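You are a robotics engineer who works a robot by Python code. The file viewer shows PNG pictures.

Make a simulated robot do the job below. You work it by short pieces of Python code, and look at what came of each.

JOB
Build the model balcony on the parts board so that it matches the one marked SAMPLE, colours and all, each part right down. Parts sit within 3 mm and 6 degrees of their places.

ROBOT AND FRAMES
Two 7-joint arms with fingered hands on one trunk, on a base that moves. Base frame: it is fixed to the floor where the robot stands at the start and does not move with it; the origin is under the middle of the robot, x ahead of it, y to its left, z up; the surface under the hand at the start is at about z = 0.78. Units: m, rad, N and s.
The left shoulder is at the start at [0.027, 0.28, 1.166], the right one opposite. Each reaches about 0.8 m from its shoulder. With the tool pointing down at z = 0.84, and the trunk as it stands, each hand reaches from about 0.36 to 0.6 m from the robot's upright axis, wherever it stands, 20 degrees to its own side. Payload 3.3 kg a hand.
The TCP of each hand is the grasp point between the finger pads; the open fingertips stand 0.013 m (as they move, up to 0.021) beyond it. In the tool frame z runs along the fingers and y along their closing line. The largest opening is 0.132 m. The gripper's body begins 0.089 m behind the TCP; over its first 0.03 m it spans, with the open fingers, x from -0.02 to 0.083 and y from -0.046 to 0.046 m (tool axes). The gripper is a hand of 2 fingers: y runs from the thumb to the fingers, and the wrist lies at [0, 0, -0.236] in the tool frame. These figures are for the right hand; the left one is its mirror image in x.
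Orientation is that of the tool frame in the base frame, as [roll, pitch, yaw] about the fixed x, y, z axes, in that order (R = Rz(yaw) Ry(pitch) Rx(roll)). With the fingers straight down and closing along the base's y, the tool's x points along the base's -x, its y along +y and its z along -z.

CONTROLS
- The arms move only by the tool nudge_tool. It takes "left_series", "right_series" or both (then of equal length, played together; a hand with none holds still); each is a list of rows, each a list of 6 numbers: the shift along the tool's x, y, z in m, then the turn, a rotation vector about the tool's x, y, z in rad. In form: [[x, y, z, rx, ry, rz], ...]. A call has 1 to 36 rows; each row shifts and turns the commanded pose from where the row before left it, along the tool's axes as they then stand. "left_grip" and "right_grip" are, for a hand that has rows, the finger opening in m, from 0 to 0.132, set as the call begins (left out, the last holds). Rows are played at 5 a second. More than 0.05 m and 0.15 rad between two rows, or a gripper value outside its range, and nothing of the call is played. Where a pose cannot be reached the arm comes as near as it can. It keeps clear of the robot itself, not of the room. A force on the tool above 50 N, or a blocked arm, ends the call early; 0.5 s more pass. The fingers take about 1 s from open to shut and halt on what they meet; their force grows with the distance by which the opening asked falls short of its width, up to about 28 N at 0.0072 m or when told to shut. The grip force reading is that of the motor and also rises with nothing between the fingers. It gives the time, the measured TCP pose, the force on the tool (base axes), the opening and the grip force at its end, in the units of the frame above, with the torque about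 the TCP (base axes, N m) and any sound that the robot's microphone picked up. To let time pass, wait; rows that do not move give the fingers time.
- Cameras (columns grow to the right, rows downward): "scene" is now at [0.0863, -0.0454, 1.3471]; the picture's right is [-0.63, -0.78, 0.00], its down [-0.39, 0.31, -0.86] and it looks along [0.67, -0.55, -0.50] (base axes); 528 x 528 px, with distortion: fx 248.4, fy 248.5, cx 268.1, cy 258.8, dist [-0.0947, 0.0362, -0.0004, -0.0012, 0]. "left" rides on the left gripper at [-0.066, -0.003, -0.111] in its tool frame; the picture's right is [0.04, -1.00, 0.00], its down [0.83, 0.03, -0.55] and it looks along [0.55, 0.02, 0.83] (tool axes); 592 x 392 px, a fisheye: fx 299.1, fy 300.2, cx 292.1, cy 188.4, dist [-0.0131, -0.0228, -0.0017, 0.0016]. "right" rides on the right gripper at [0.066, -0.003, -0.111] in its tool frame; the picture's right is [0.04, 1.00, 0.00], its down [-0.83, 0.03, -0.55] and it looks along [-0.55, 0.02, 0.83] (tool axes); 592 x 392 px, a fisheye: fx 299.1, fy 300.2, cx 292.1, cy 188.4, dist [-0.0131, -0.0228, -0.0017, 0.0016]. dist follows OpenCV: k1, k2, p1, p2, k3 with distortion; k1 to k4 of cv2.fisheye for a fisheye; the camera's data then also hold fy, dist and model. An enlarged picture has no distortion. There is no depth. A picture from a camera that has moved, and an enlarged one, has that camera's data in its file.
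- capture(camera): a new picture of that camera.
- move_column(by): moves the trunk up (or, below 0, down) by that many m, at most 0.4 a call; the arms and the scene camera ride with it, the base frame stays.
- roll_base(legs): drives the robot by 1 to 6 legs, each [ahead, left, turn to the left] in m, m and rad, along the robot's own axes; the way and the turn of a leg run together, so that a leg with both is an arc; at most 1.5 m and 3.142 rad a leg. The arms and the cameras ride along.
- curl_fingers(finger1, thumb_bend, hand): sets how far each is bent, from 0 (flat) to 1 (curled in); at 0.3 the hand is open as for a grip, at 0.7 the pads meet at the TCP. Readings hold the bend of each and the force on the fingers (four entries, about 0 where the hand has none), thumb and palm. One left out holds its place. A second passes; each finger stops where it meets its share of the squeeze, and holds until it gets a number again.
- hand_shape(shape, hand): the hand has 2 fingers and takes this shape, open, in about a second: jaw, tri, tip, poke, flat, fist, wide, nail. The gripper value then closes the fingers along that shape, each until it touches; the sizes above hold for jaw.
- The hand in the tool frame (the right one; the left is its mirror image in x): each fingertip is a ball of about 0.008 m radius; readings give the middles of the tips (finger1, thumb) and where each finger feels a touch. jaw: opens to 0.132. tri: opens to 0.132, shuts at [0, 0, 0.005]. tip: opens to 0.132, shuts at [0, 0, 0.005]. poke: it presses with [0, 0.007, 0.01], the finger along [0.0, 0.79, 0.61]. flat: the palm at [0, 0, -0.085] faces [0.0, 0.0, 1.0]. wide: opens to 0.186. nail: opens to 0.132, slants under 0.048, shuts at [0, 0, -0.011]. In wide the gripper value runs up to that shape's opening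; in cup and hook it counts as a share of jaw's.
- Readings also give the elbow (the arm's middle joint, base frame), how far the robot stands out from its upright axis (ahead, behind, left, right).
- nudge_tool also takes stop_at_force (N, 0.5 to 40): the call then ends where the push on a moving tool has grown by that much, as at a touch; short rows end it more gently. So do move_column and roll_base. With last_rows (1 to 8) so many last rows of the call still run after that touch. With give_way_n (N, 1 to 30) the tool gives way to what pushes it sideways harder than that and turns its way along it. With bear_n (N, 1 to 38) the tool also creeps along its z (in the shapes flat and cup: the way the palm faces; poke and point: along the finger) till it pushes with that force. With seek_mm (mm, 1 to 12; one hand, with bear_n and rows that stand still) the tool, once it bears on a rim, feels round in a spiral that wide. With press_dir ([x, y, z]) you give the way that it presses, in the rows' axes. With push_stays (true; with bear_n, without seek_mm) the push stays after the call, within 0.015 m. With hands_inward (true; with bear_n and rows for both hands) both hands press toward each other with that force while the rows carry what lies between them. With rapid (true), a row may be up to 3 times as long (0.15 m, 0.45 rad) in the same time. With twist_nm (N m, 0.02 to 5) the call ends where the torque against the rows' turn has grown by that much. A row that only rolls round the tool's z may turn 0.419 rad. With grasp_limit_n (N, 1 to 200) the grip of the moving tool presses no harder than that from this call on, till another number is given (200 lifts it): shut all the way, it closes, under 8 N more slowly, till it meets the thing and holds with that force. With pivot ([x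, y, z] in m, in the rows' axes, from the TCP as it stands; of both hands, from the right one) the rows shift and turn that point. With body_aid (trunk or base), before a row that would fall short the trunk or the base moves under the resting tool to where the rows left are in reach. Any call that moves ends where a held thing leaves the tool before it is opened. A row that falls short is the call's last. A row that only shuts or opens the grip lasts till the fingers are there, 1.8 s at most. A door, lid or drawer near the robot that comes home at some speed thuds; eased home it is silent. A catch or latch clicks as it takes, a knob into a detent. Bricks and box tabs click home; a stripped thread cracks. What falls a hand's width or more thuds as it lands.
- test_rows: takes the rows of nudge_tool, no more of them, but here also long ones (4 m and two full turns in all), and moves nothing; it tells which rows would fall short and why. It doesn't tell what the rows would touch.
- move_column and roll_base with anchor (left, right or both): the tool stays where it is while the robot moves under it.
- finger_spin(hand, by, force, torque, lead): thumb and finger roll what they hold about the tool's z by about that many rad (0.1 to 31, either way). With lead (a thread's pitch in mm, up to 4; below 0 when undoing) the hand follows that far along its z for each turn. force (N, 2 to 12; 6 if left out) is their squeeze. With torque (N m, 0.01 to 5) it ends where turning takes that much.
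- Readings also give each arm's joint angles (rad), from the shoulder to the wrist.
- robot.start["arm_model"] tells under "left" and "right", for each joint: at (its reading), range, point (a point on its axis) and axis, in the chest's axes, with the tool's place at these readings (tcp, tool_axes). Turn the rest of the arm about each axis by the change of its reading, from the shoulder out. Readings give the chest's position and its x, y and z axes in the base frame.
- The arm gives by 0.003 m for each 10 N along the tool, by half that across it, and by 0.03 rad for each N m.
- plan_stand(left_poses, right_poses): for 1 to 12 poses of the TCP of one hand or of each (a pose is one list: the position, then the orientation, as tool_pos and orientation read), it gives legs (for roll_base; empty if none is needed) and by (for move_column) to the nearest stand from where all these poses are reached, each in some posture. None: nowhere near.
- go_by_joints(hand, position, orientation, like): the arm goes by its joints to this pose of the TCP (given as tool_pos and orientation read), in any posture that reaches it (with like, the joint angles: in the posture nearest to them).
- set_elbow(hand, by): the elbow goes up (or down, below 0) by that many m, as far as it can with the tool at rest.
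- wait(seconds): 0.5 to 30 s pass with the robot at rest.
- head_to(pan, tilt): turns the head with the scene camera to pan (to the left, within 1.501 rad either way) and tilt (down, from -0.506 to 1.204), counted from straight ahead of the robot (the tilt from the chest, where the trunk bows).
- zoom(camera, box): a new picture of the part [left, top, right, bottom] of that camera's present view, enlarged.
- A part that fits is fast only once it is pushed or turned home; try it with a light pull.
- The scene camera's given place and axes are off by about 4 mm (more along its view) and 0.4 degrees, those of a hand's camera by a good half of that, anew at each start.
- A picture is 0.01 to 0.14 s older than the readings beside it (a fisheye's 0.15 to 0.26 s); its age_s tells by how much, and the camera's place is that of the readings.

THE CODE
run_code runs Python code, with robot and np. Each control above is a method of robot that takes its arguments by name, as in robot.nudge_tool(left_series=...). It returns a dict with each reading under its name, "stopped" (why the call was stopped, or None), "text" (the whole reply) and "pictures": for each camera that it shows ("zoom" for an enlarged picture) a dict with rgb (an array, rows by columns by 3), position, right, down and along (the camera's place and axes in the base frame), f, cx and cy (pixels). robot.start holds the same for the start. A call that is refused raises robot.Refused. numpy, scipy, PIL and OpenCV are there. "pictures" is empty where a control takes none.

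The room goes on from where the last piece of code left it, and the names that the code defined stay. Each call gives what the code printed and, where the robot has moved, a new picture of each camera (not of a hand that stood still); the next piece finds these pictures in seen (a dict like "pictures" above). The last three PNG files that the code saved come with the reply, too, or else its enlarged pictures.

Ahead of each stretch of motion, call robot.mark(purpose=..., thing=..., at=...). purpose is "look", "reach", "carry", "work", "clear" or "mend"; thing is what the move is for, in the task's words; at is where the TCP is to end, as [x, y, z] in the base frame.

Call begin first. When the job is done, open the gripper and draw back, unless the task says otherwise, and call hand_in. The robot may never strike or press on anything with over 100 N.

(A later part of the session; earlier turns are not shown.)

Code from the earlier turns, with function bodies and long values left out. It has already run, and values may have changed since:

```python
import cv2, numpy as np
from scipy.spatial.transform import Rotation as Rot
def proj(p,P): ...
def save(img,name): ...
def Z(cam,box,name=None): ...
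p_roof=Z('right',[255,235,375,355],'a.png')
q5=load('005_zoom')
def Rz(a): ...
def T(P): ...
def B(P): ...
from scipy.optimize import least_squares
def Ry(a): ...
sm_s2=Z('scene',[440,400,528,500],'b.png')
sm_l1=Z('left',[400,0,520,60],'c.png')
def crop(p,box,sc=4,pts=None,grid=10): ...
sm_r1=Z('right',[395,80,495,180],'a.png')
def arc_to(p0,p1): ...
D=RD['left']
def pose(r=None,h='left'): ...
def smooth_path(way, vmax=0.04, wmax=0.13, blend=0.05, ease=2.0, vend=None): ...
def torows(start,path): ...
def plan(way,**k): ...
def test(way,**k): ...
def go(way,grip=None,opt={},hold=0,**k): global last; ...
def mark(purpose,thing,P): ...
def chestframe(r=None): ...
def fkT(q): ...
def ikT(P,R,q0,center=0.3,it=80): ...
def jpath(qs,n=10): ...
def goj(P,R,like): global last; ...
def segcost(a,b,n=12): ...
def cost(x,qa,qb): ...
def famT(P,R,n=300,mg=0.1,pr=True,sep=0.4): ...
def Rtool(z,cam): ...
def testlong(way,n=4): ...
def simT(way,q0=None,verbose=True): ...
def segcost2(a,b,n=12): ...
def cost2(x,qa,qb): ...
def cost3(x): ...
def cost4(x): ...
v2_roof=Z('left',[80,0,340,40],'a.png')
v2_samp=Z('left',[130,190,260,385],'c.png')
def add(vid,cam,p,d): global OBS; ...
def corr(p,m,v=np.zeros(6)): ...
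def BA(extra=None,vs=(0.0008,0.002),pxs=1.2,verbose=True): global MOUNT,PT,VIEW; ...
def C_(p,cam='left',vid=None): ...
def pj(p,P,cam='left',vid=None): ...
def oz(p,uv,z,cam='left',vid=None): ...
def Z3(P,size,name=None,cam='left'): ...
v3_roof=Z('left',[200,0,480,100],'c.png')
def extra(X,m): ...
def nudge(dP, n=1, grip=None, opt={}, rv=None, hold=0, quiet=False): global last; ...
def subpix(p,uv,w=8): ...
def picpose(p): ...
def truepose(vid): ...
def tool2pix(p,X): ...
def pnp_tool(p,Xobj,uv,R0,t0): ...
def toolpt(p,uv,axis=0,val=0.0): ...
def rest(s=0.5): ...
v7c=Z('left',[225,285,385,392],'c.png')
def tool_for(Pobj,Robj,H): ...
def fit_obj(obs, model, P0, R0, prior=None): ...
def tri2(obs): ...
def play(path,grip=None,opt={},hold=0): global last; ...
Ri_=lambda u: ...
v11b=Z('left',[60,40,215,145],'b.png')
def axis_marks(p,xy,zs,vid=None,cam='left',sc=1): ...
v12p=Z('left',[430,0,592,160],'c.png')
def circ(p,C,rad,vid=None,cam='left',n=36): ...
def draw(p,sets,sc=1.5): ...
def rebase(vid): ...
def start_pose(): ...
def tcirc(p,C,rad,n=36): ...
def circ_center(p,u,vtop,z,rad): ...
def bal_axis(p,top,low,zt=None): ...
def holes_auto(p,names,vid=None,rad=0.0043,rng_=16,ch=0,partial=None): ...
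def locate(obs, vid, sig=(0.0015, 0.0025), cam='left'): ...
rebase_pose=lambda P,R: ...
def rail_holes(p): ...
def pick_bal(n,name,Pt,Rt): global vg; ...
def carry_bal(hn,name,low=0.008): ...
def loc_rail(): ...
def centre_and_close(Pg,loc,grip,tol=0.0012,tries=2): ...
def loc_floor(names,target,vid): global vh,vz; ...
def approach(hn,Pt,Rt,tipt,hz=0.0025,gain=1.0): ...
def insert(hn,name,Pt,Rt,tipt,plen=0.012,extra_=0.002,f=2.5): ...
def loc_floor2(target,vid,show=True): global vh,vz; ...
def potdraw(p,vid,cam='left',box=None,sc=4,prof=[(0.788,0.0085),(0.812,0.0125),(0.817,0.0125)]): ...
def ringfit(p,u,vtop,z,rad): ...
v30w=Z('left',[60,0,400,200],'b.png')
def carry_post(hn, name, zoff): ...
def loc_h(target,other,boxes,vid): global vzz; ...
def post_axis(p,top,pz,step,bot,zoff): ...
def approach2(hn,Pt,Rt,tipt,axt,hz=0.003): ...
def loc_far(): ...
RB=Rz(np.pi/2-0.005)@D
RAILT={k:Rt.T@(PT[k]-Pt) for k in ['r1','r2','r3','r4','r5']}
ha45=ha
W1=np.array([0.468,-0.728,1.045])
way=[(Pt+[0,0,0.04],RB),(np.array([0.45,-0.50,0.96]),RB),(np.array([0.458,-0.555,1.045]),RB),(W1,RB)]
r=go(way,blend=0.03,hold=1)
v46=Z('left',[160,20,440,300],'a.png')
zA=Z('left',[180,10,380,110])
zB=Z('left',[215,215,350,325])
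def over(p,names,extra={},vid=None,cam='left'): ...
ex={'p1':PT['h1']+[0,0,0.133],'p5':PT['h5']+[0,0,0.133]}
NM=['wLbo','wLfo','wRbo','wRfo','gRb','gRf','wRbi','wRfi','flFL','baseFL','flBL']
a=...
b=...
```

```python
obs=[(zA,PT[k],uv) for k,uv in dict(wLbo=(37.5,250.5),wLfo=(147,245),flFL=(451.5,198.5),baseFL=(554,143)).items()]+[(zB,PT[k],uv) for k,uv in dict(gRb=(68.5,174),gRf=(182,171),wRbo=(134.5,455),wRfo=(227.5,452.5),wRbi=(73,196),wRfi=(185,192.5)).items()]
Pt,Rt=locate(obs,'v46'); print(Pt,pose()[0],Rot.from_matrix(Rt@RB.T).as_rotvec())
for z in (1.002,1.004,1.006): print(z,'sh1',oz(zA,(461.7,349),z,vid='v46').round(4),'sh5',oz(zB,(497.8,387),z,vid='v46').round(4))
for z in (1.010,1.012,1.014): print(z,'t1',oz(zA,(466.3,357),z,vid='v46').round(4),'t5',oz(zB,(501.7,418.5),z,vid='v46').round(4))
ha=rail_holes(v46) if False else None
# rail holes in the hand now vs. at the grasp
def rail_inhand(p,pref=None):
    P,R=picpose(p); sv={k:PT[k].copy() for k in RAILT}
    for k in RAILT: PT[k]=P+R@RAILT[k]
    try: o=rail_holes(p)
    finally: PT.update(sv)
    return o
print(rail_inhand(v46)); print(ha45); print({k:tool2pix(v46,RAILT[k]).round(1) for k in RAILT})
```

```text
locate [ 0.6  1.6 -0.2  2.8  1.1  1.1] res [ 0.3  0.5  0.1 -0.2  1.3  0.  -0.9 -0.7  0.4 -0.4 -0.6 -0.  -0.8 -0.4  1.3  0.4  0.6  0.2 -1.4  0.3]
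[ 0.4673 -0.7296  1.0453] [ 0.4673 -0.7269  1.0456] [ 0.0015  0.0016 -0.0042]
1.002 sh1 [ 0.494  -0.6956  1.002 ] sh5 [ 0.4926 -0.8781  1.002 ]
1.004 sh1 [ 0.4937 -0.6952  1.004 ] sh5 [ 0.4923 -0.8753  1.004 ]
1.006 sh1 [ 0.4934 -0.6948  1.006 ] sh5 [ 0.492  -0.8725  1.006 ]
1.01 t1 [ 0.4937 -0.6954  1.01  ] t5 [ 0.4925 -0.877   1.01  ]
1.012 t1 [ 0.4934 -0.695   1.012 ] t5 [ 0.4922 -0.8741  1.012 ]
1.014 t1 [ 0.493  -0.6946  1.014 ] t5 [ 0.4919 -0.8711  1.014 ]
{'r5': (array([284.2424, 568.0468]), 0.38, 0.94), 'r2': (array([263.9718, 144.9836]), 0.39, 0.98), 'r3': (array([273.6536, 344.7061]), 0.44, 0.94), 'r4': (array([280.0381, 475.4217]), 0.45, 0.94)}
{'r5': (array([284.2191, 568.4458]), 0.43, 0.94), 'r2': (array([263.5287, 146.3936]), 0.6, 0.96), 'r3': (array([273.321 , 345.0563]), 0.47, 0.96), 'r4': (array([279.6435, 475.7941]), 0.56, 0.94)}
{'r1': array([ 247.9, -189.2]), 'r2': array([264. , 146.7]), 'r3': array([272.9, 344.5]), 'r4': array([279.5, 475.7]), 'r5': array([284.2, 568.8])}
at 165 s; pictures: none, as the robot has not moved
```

```python
PT['p1']=np.array([0.4937,-0.6952,1.004]); PT['p5']=np.array([0.4923,-0.8753,1.004])
RR_=Rz(np.pi/2-0.0056)@D
mid=(PT['p1']+PT['p5'])/2; rm=(RAILT['r1']+RAILT['r5'])/2
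Pov=mid-RR_@rm; Pov[2]=1.024; print(Pov)
rebase_pose(Pt,Rt)
mark('carry','rail',Pov)
r=go([(Pov+[-0.002,0.004,0.012],RR_),(Pov,RR_)],vmax=0.025,blend=0.01,hold=1)
rest(0.3); zA=Z('left',[130,0,400,130]); zB=Z('left',[200,200,340,320]); h47=Z('scene',[270,215,358,303],'c.png')
ex={}
save(over(zA,NM+['gLb','gLf','wLbi','wLfi']),'a.png'); save(over(zB,NM),'b.png')
```

```text
[ 0.4931 -0.7855  1.024 ]
t 166.7 stopped None | T [ 0.4925 -0.7847  1.0232] F [0.0, 0.0, -0.3] tq [0.0, 0.0, -0.01] w 0.0194 gf 20.0
   q [2.402, 0.536, 2.011, 1.478, 0.707, 0.752, 0.911] elbow [ 0.299 -0.721  1.398] base [-0.1563 -0.536 ] -88.43
   err mm [-0.6  0.8 -0.8] rot mrad [-1.   3.6 -4. ] rows 6
    ["left joints allow a turn about the tool's z of: [4.189, -2.618]", 'stops so far: 1']
gRb [134.5 585.2]
gRf [194.8 583.8]
wRfi [197.9 596.8]
flFL [393.8  82.6]
baseFL [487.8  72.1]
flBL [148.1  92.8]
gLb [ 71.8 420.9]
gLf [145.3 417. ]
wLbi [ 63.7 399.8]
wLfi [139.4 395.1]
wRfo [104.2 420. ]
wRfi [ 1.4 82.6]
at 167 s; pictures: scene, left, c.png, a.png, b.png
```

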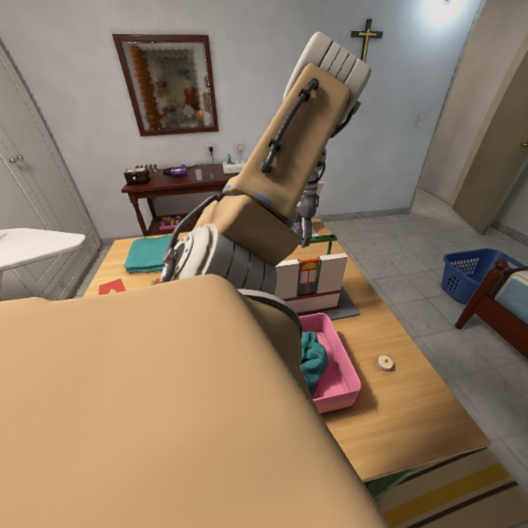

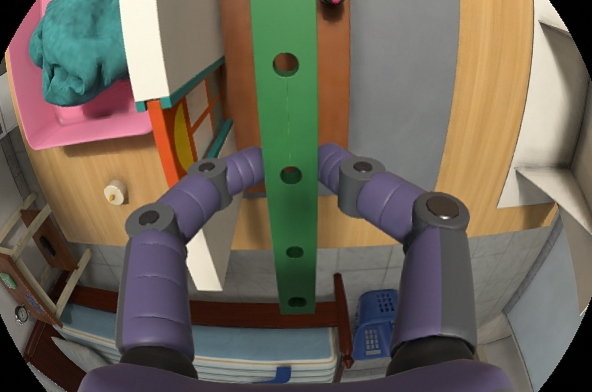

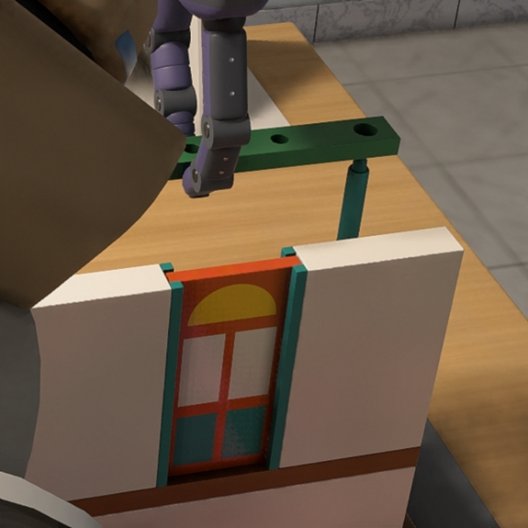

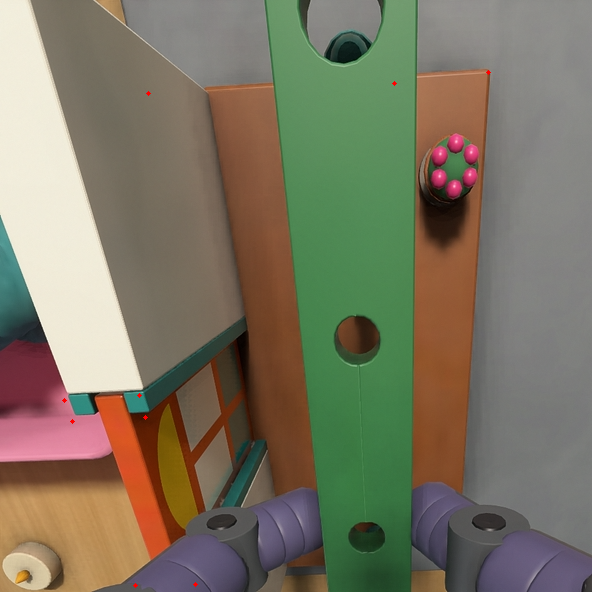

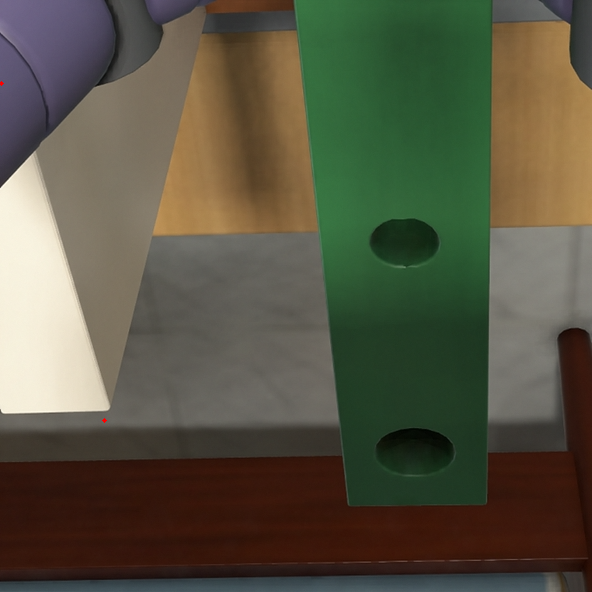

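```python
zA2=Z('left',[120,70,200,130]); zB2=Z('left',[170,250,250,320]); zC=Z('left',[220,0,380,40])
a=over(zA2,['gLb','gLf','wLbi','wLfi']); b=over(zB2,['wRbo','wRfo']); 
save(np.hstack([crop(a,[0,0,592,592],1,grid=50),crop(b,[0,0,592,592],1,grid=50)]),'a.png')
save(zC['rgb'],'b.png')
save(np.hstack([crop(zA,[465,45,515,95],8),crop(zA,[295,0,395,80],5)]),'c.png')
```

```text
gLb [168.  400.8]
gLf [397.9 388.7]
wLbi [142.8 334.8]
wLfi [379.2 320.1]
wRbo [217.1 325.9]
wRfo [395.1 323.3]
at 167 s; pictures: a.png, b.png, c.png
```

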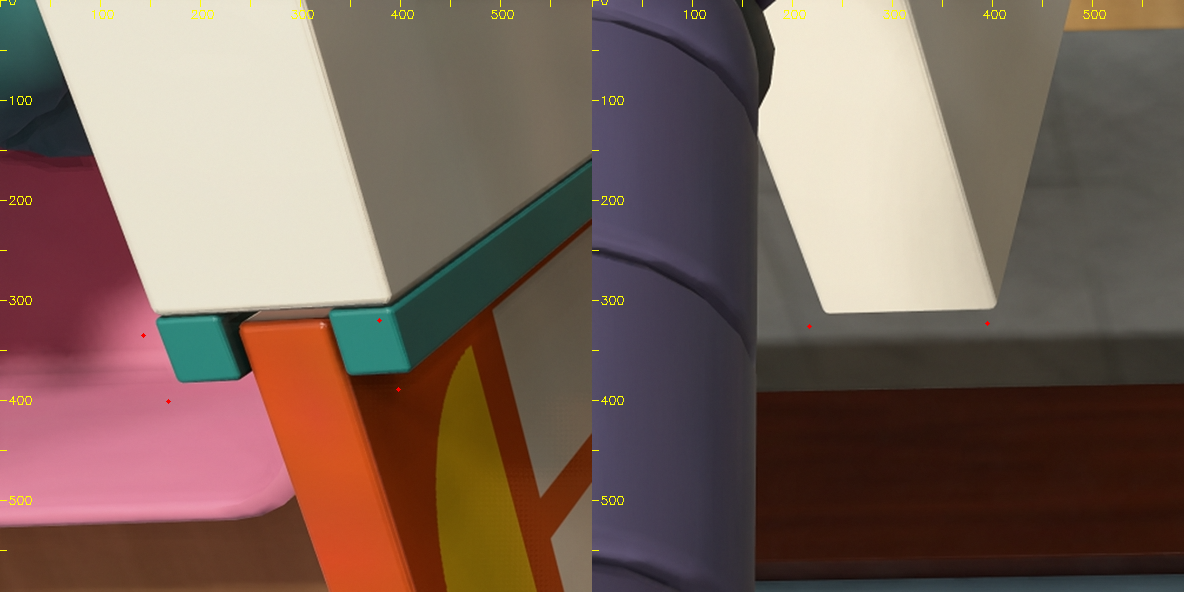

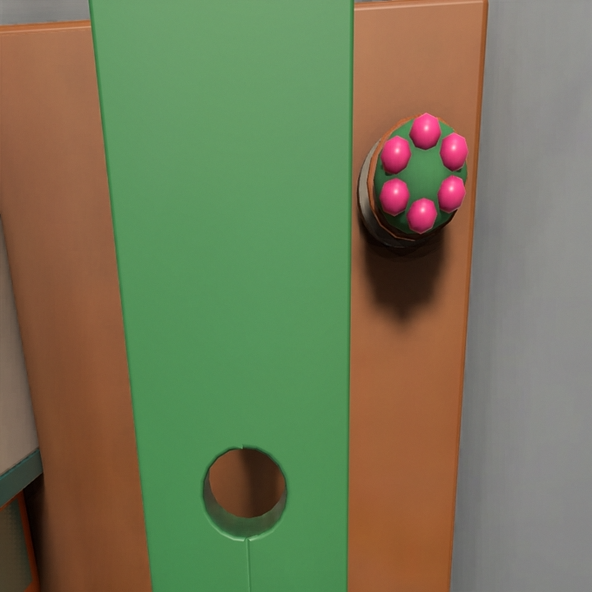

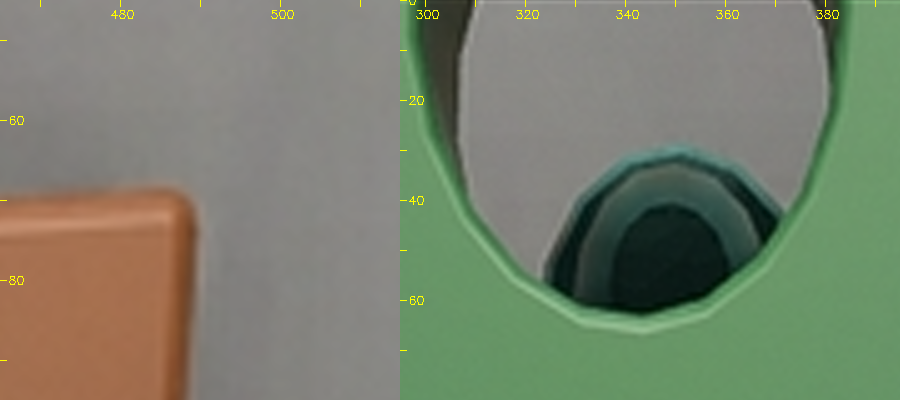

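```python
obs=[(zA2,PT[k],uv) for k,uv in dict(gLb=(179,382),gLf=(411,372),wLbi=(155,313),wLfi=(391,302)).items()]+[(zB2,PT[k],uv) for k,uv in dict(wRbo=(232,313),wRfo=(405,308)).items()]+[(zA,PT['baseFL'],(489.5,69.5))]
def locate2(obs,vid,sig=(0.003,0.004),cam='left',mm=0.0004):
    # residuals weighted in metres at the point
    def f(v):
        out=[]
        for p,X,uv in obs:
            d=np.linalg.norm(T(p['position'])-X); s=np.hypot(mm*p['f']/d,0.7)
            out.append((proj(corr(p,MOUNT[cam],v),B(X))-np.array(uv))/s)
        return np.r_[np.concatenate(out),v/np.repeat(sig,3)]
    s=least_squares(f,np.zeros(6),x_scale=0.001); VIEW[vid]=s.x
    print('locate',(s.x*1000).round(1),'res',(s.fun[:-6]).round(1))
    return picpose(corr(obs[0][0],s.x))
Pt,Rt=locate2(obs,'v47'); print(Pt,pose()[0],Rot.from_matrix(Rt@RR_.T).as_rotvec())
for a,b in (('r1','p1'),('r5','p5')): print(a,(Pt+Rt@(RAILT[a]+[0,0,0.012])-PT[b])*1000)
print('peg1 predicted',pj(zA,PT['p1']+[0,0,0.0075],vid='v47'),'seen at',oz(zA,(349,56),1.0115,vid='v47'),'r1 pred',tool2pix(zA,RAILT['r1']))
```

```text
locate [-0.8  1.9 -0.1  1.2 -1.6  1.5] res [ 0.5  0.1 -0.2 -0.5  0.3  0.8  0.2 -0.3 -1.2 -0.3  0.3  0.4 -0.1 -0.4]
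[ 0.492  -0.7838  1.0253] [ 0.4925 -0.7847  1.0232] [ 0.0009  0.0043 -0.0035]
r1 [-0.8001  1.6425 13.3076]
r5 [-1.4007  1.7394 12.983 ]
peg1 predicted [350.7067  59.106 ] seen at [ 0.4934 -0.6948  1.0115] r1 pred [341.0199   9.9996]
at 167 s; pictures: none, as the robot has not moved
```

```python
rebase_pose(Pt,Rt)
Pc=Pov.copy()
mark('work','rail',[Pc[0],Pc[1],1.0145])
d=Pc-Pt; d[2]=0
path=[(Pt+d*0.9+[0,0,-0.001],RR_)]+[(Pt+d*0.9+[0,0,-0.001-0.0025*k],RR_) for k in range(1,5)]
r=play(path,opt=dict(stop_at_force=2.5),hold=2)
rest(0.3); zA=Z('left',[130,0,400,130]); zA2=Z('left',[110,70,200,140]); zB2=Z('left',[170,250,250,320]); h48=Z('scene',[300,215,350,265],'c.png')
a=over(zA2,['gLb','gLf','wLbi','wLfi'],vid='v47'); b=over(zB2,['wRbo','wRfo'],vid='v47'); 
save(np.hstack([crop(a,[0,0,592,592],1,grid=50),crop(b,[0,0,592,592],1,grid=50)]),'a.png')
save(np.hstack([crop(zA,[465,25,515,75],8),crop(zA,[295,0,395,80],5)]),'b.png')
```

```text
t 168.3 stopped None | T [ 0.4934 -0.7839  1.0123] F [-0.4, 0.6, -0.7] tq [0.02, 0.02, 0.0] w 0.0194 gf 18.9
   q [2.372, 0.541, 2.025, 1.484, 0.696, 0.714, 0.913] elbow [ 0.303 -0.719  1.394] base [-0.1563 -0.536 ] -88.43
   err mm [ 0.4  1.4 -2. ] meanF [0.19, -0.33, -0.14]
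gLb [161.6 387.2]
gLf [377.7 376.2]
wLbi [136.7 325.8]
wLfi [359.5 312.4]
wRbo [182.2 396.8]
wRfo [369.1 392.7]
at 168 s; pictures: scene, left, c.png, a.png, b.png
```

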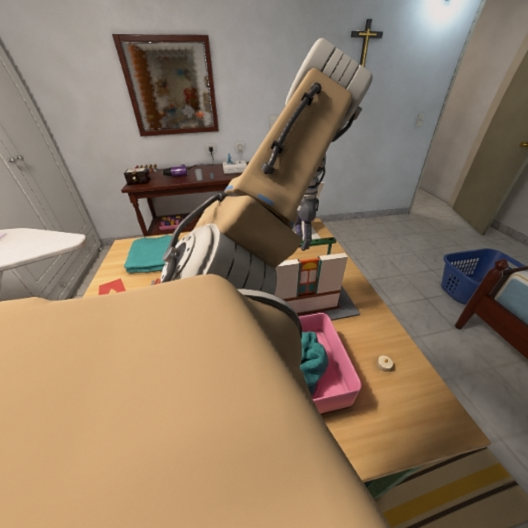

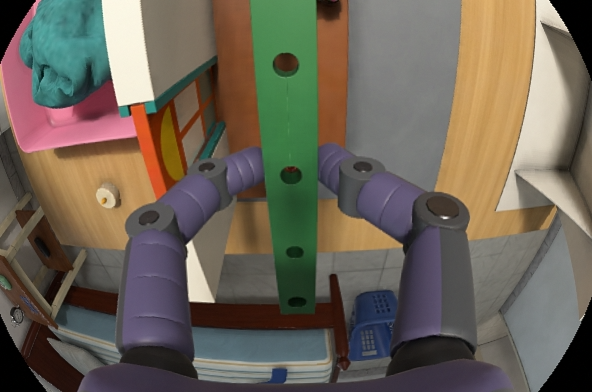

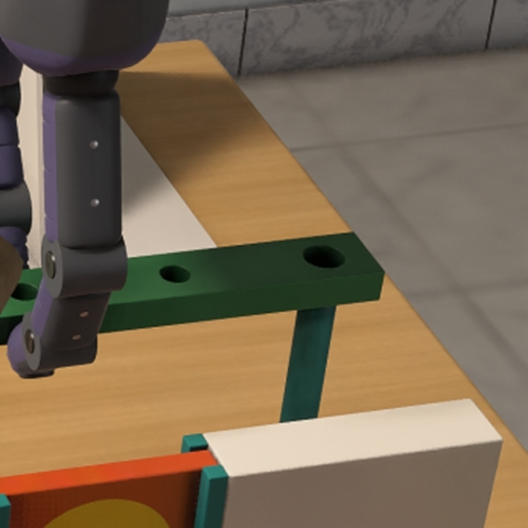

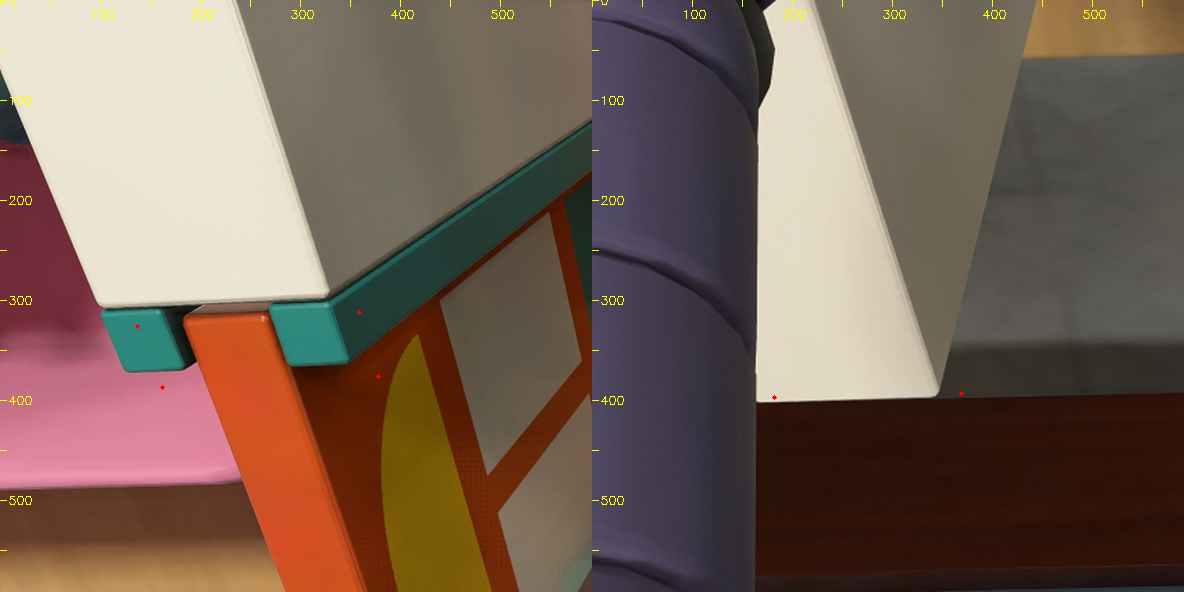

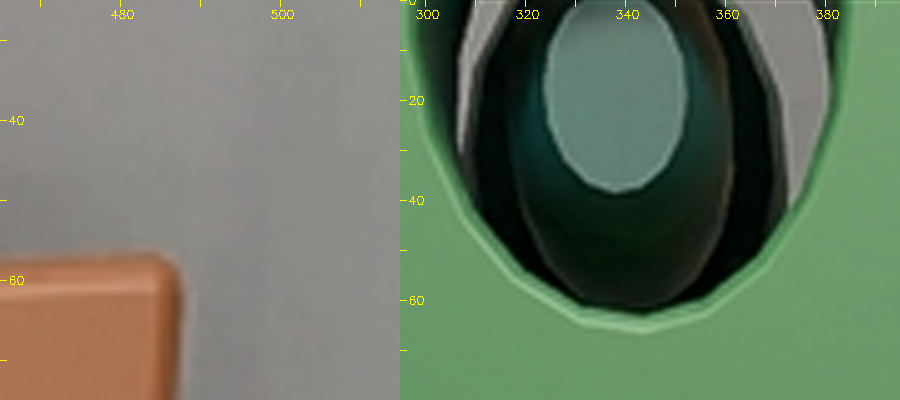

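```python
obs=[(zA2,PT[k],uv) for k,uv in dict(gLb=(124,373),gLf=(349,364),wLbi=(100,307),wLfi=(330,297)).items()]+[(zB2,PT[k],uv) for k,uv in dict(wRfo=(347,396)).items()]+[(zA,PT['baseFL'],(487.5,57.5))]
Pt,Rt=locate2(obs,'v48'); print(Pt,pose()[0],Rot.from_matrix(Rt@RR_.T).as_rotvec())
for a,b in (('r1','p1'),('r5','p5')): print(a,(Pt+Rt@(RAILT[a]+[0,0,0.012])-PT[b])*1000)
print('peg1 seen at',oz(zA,(338,17.5),1.0115,vid='v48'),'in tool',toolpt(zA,(338,17.5),2,Pt[2]-1.0115),RAILT['r1'])
```

```text
locate [ 0.3  1.9  2.5 -1.3  0.7 -1.1] res [ 0.7 -0.1 -0.3 -0.5  0.   0.7 -0.4 -0.2 -0.   0.1 -0.1 -0. ]
[ 0.4942 -0.7857  1.0131] [ 0.4934 -0.7839  1.0123] [-0.0021 -0.008   0.0066]
r1 [ 0.4982 -0.2109  0.8317]
r5 [ 1.7285 -0.1253  1.0402]
peg1 seen at [ 0.4935 -0.6948  1.0115] in tool [-0.0909  0.0006  0.0016] [-0.0903 -0.0001 -0.004 ]
at 168 s; pictures: none, as the robot has not moved
```

```python
rebase_pose(Pt,Rt)
Rn=Rz(-0.004)@Ry(0.004)@Rt
d=np.array([-0.001,0,0])
mark('work','rail',Pt+d+[0,0,-0.006])
path=[(Pt+d,Rn)]+[(Pt+d+[0,0,-0.0015*k],Rn) for k in range(1,5)]
r=play(path,opt=dict(stop_at_force=2.0),hold=2)
rest(0.3); v49=Z('left',[160,20,440,300]); print(rail_inhand(v49)); zA=Z('left',[130,0,400,130],'a.png'); h49=Z('scene',[300,215,350,265],'c.png')
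```

```text
t 169.9 stopped None | T [ 0.4925 -0.7833  1.0062] F [-0.1, -0.2, -0.4] tq [0.01, 0.06, -0.01] w 0.0194 gf 19.9
   q [2.36, 0.548, 2.033, 1.485, 0.695, 0.709, 0.913] elbow [ 0.303 -0.72   1.389] base [-0.1563 -0.536 ] -88.43
   err mm [-0.6  2.3 -0.9] meanF [0.22, 0.04, 0.03]
{'r5': (array([284.4924, 567.7968]), 0.54, 0.94), 'r2': (array([263.9718, 145.4836]), 0.48, 0.96), 'r3': (array([273.6536, 344.7061]), 0.49, 0.94), 'r4': (array([279.7881, 475.4217]), 0.46, 0.94)}
at 170 s; pictures: scene, left, a.png, c.png
```

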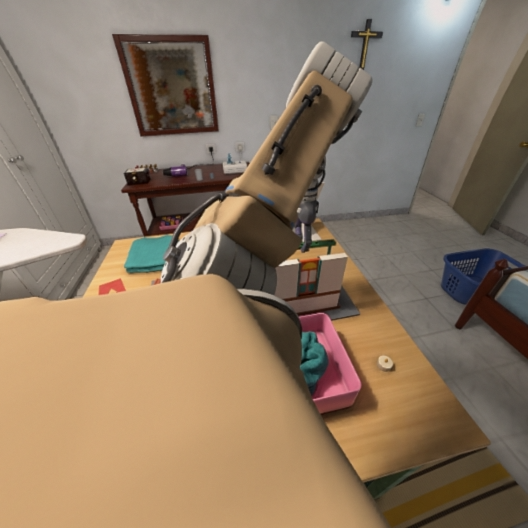

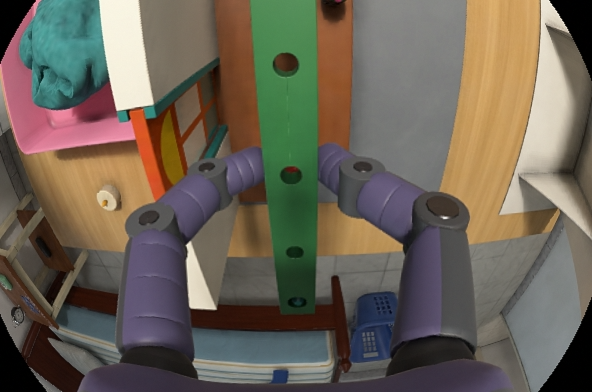

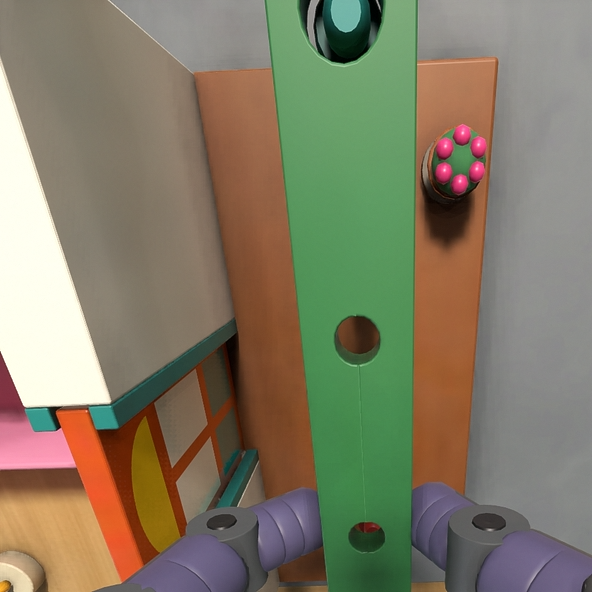

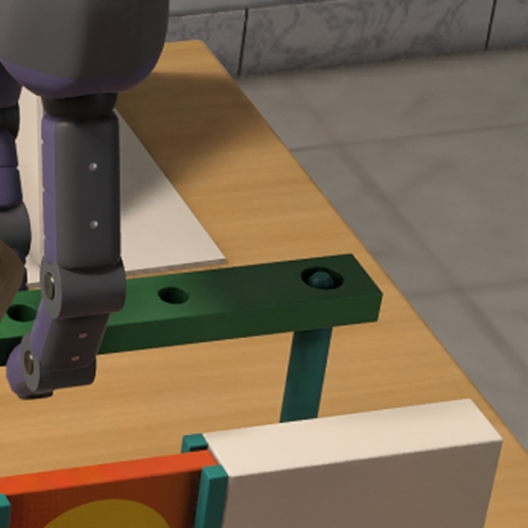

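```python
P,R=start_pose()
mark('work','rail',[P[0],P[1],0.944])
n=13; dz=0.944-P[2]
path=[(P+[0,0,dz*k/n],R) for k in range(1,n+1)]
r=play(path,opt=dict(stop_at_force=3.0),hold=2); print(r['left_finger forces'],r.get('left_touch'))
rest(0.3); v50=Z('left',[160,20,440,300],'b.png'); print(rail_inhand(v50)); zA=Z('left',[245,25,325,105],'a.png'); h50=Z('scene',[270,215,358,303],'c.png')
```

```text
t 173.1 stopped None | T [ 0.4926 -0.7842  0.9422] F [-0.3, 0.3, 0.0] tq [-0.02, 0.0, 0.03] w 0.0194 gf 20.1
   q [2.196, 0.618, 2.142, 1.464, 0.668, 0.569, 0.902] elbow [ 0.32  -0.733  1.349] base [-0.1563 -0.536 ] -88.43
   err mm [-0.6  1.4 -1.8] meanF [0.18, 0.15, -0.29]
[17.8, 0.0, 0.1, 0.0, 17.7, 0.0] [[-0.0011, 0.0116, 0.0034], [0.0001, -0.0107, 0.0044]]
{'r2': (array([263.7218, 145.9836]), 0.62, 0.94), 'r3': (array([273.6536, 344.7061]), 0.53, 0.94), 'r4': (array([280.0381, 475.6717]), 0.51, 0.94)}
at 173 s; pictures: scene, left, b.png, a.png, c.png
```

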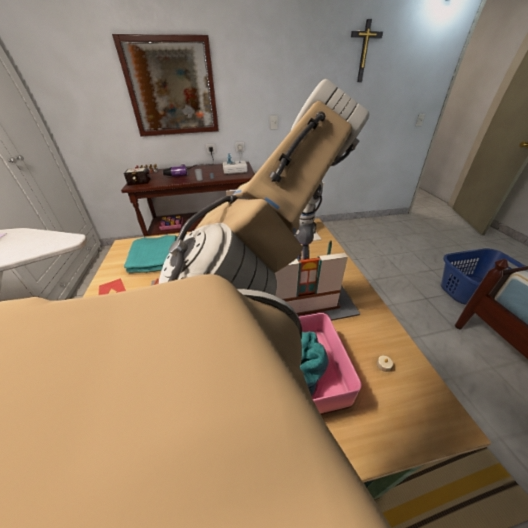

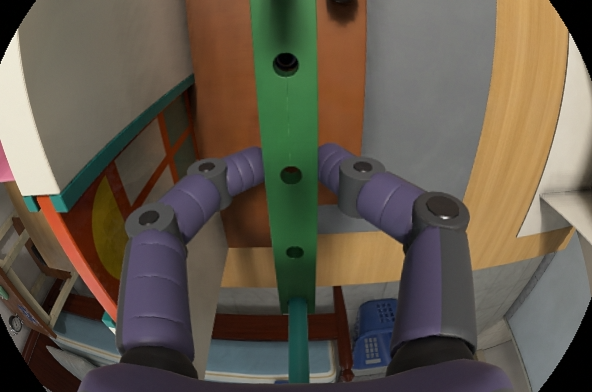

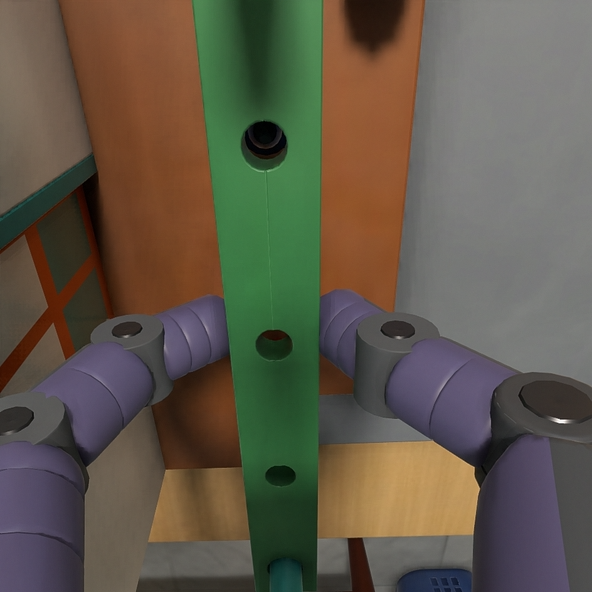

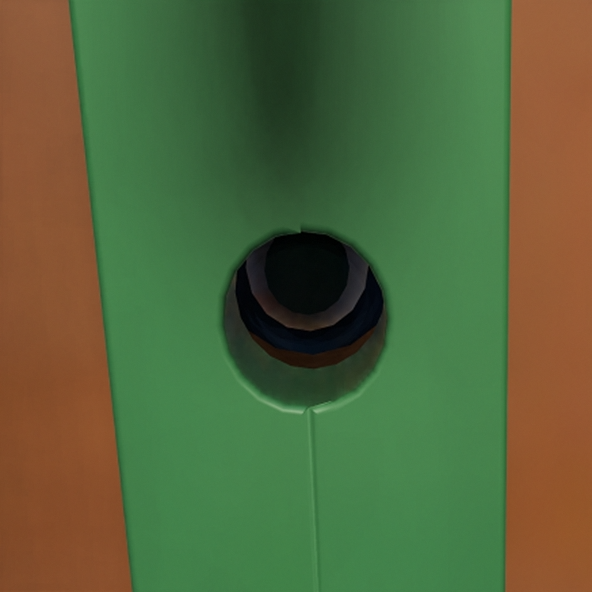

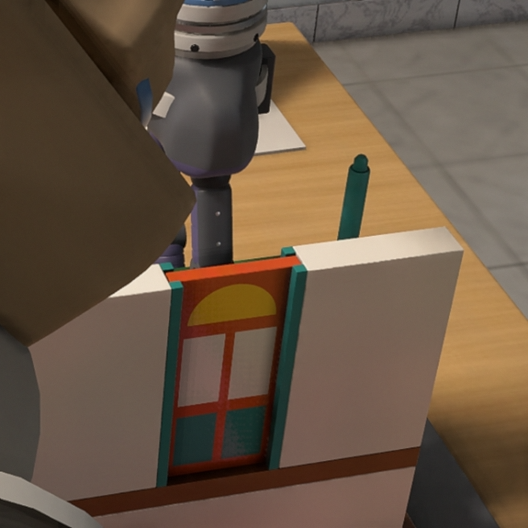

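```python
for z in (0.010,0.012,0.014): print(z,(toolpt(zA,(307,272),2,z)-RAILT['r2'])*1000)
print('top circle centre',(toolpt(zA,(305.5,321),2,-0.0039)-RAILT['r2'])*1000, 'r',np.linalg.norm(toolpt(zA,(223,321),2,-0.0039)-toolpt(zA,(389,321),2,-0.0039))/2)
for z in (0.006,0.008,0.010): print('bottom edge',z,(toolpt(zA,(310,368),2,z)-RAILT['r2'])*1000)
```

```text
0.01 [-0.4316  0.0254 13.9385]
0.012 [-0.1207  0.0723 15.9385]
0.014 [ 0.1903  0.1192 17.9385]
top circle centre [-0.1463 -0.0902  0.0385] r 0.004525975929489409
bottom edge 0.006 [4.2789 0.03   9.9385]
bottom edge 0.008 [ 4.6828  0.0787 11.9385]
bottom edge 0.01 [ 5.0866  0.1273 13.9385]
at 173 s; pictures: none, as the robot has not moved
```

```python
P,R=start_pose(); z0=pose()[0][2]
mark('work','rail',P+[0,0,-0.011])
path=[(P+[0,0,-0.0015*k],R) for k in range(1,11)]
r=play(path,opt=dict(stop_at_force=4.0),hold=2); print(r['left_finger forces'],r.get('left_touch'),pose()[0][2]-z0)
rest(0.3); v51=Z('left',[160,20,440,300],'b.png'); print(rail_inhand(v51)); zA=Z('left',[245,25,325,105],'a.png'); zB=Z('left',[240,150,350,320],'c.png')
```

```text
t 175.9 stopped stopped in row 12 (left hand): the force on the tool changed by as much as was asked; the commanded pose now lies on the row's line, as far along as the tool got | T [ 0.4926 -0.7827  0.9294] F [-0.3, -0.6, 0.3] tq [0.01, 0.01, -0.02] w 0.0194 gf 20.0
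   q [2.159, 0.634, 2.166, 1.456, 0.663, 0.545, 0.902] elbow [ 0.32  -0.739  1.341] base [-0.1563 -0.536 ] -88.43
   err mm [-0.6  3.   0.4] meanF [-0.56, 0.29, 3.93]
    ["stopped in row 12 (left hand): the force on the tool changed by as much as was asked; the commanded pose now lies on the row's line, as far along as the tool got"]
[17.9, 0.1, 0.0, 0.1, 17.9, 0.0] [[0.0005, 0.0111, 0.0041], [0.0002, -0.0109, 0.0038]] -0.012800000000000034
{'r2': (array([263.9718, 145.7336]), 0.72, 0.94), 'r3': (array([273.9036, 344.7061]), 0.5, 0.94), 'r4': (array([280.2881, 476.6717]), 0.58, 0.94)}
at 176 s; pictures: scene, left, b.png, a.png, c.png
```

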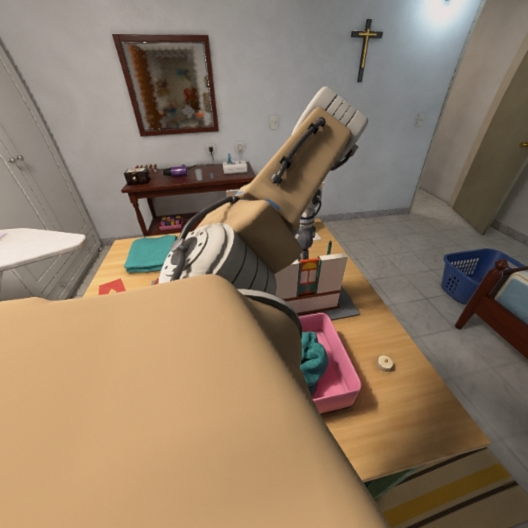

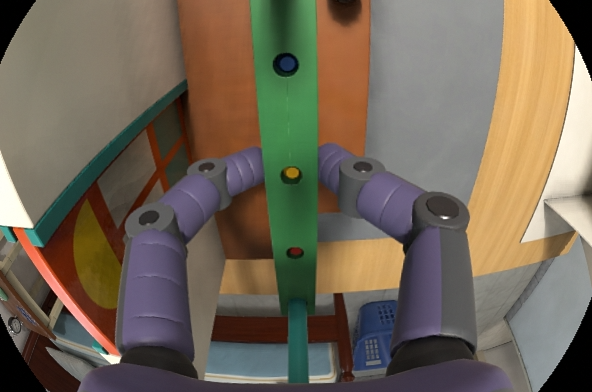

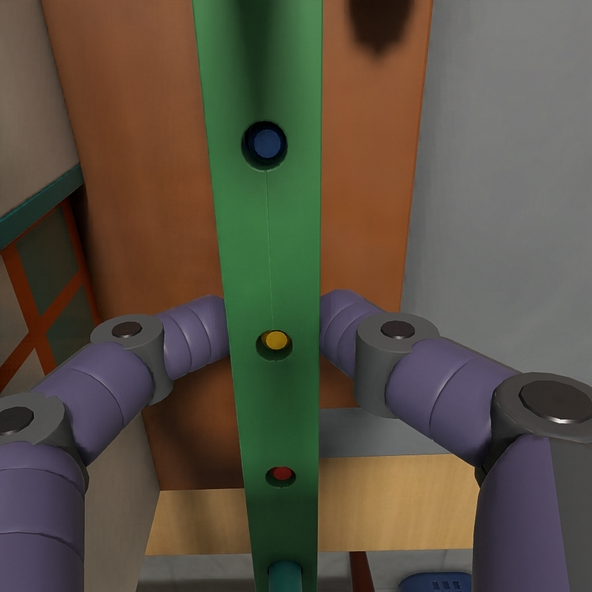

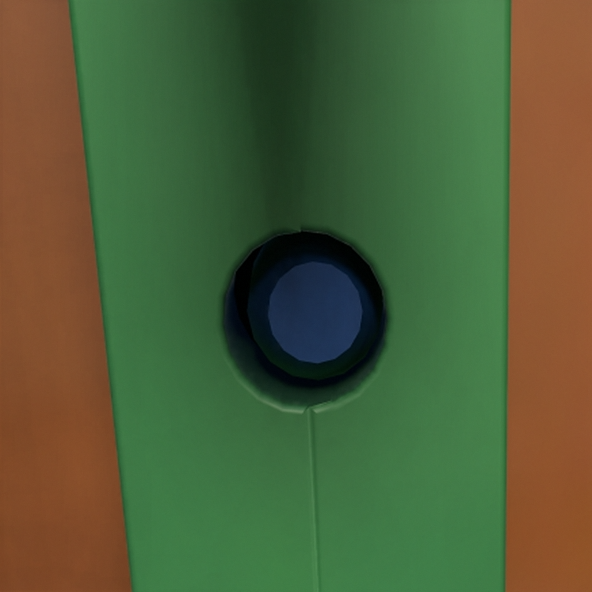

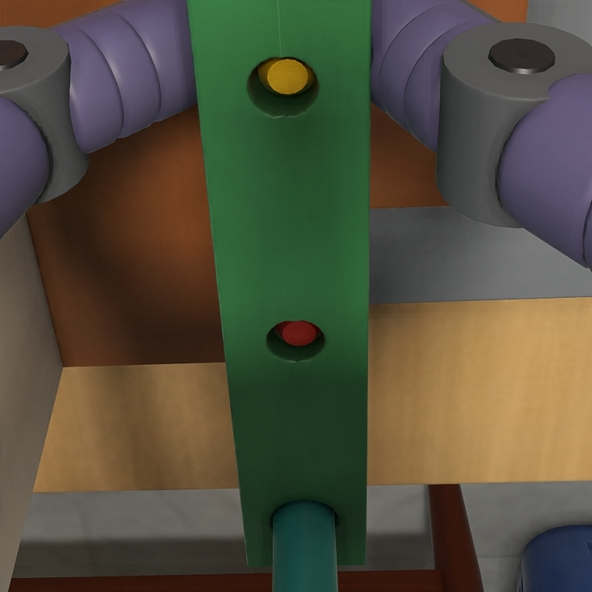

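```python
def sheet(ps,name,n=2,s=592):
    ims=[cv2.resize(p['rgb'],(s,int(s*p['rgb'].shape[0]/p['rgb'].shape[1]))) for p in ps]
    ims=[np.pad(i,((0,s-i.shape[0]),(0,0),(0,0))) for i in ims]
    while len(ims)%n: ims.append(np.zeros_like(ims[0]))
    save(np.vstack([np.hstack(ims[i:i+n]) for i in range(0,len(ims),n)]),name)
sheet([q5,sm_s2,sm_l1,sm_r1],'a.png'); sheet([v2_samp,v7c,v2_roof,v3_roof],'b.png'); sheet([v11b,v12p,v30w,p_roof],'c.png')
```

```text
at 176 s; pictures: a.png, b.png, c.png
```

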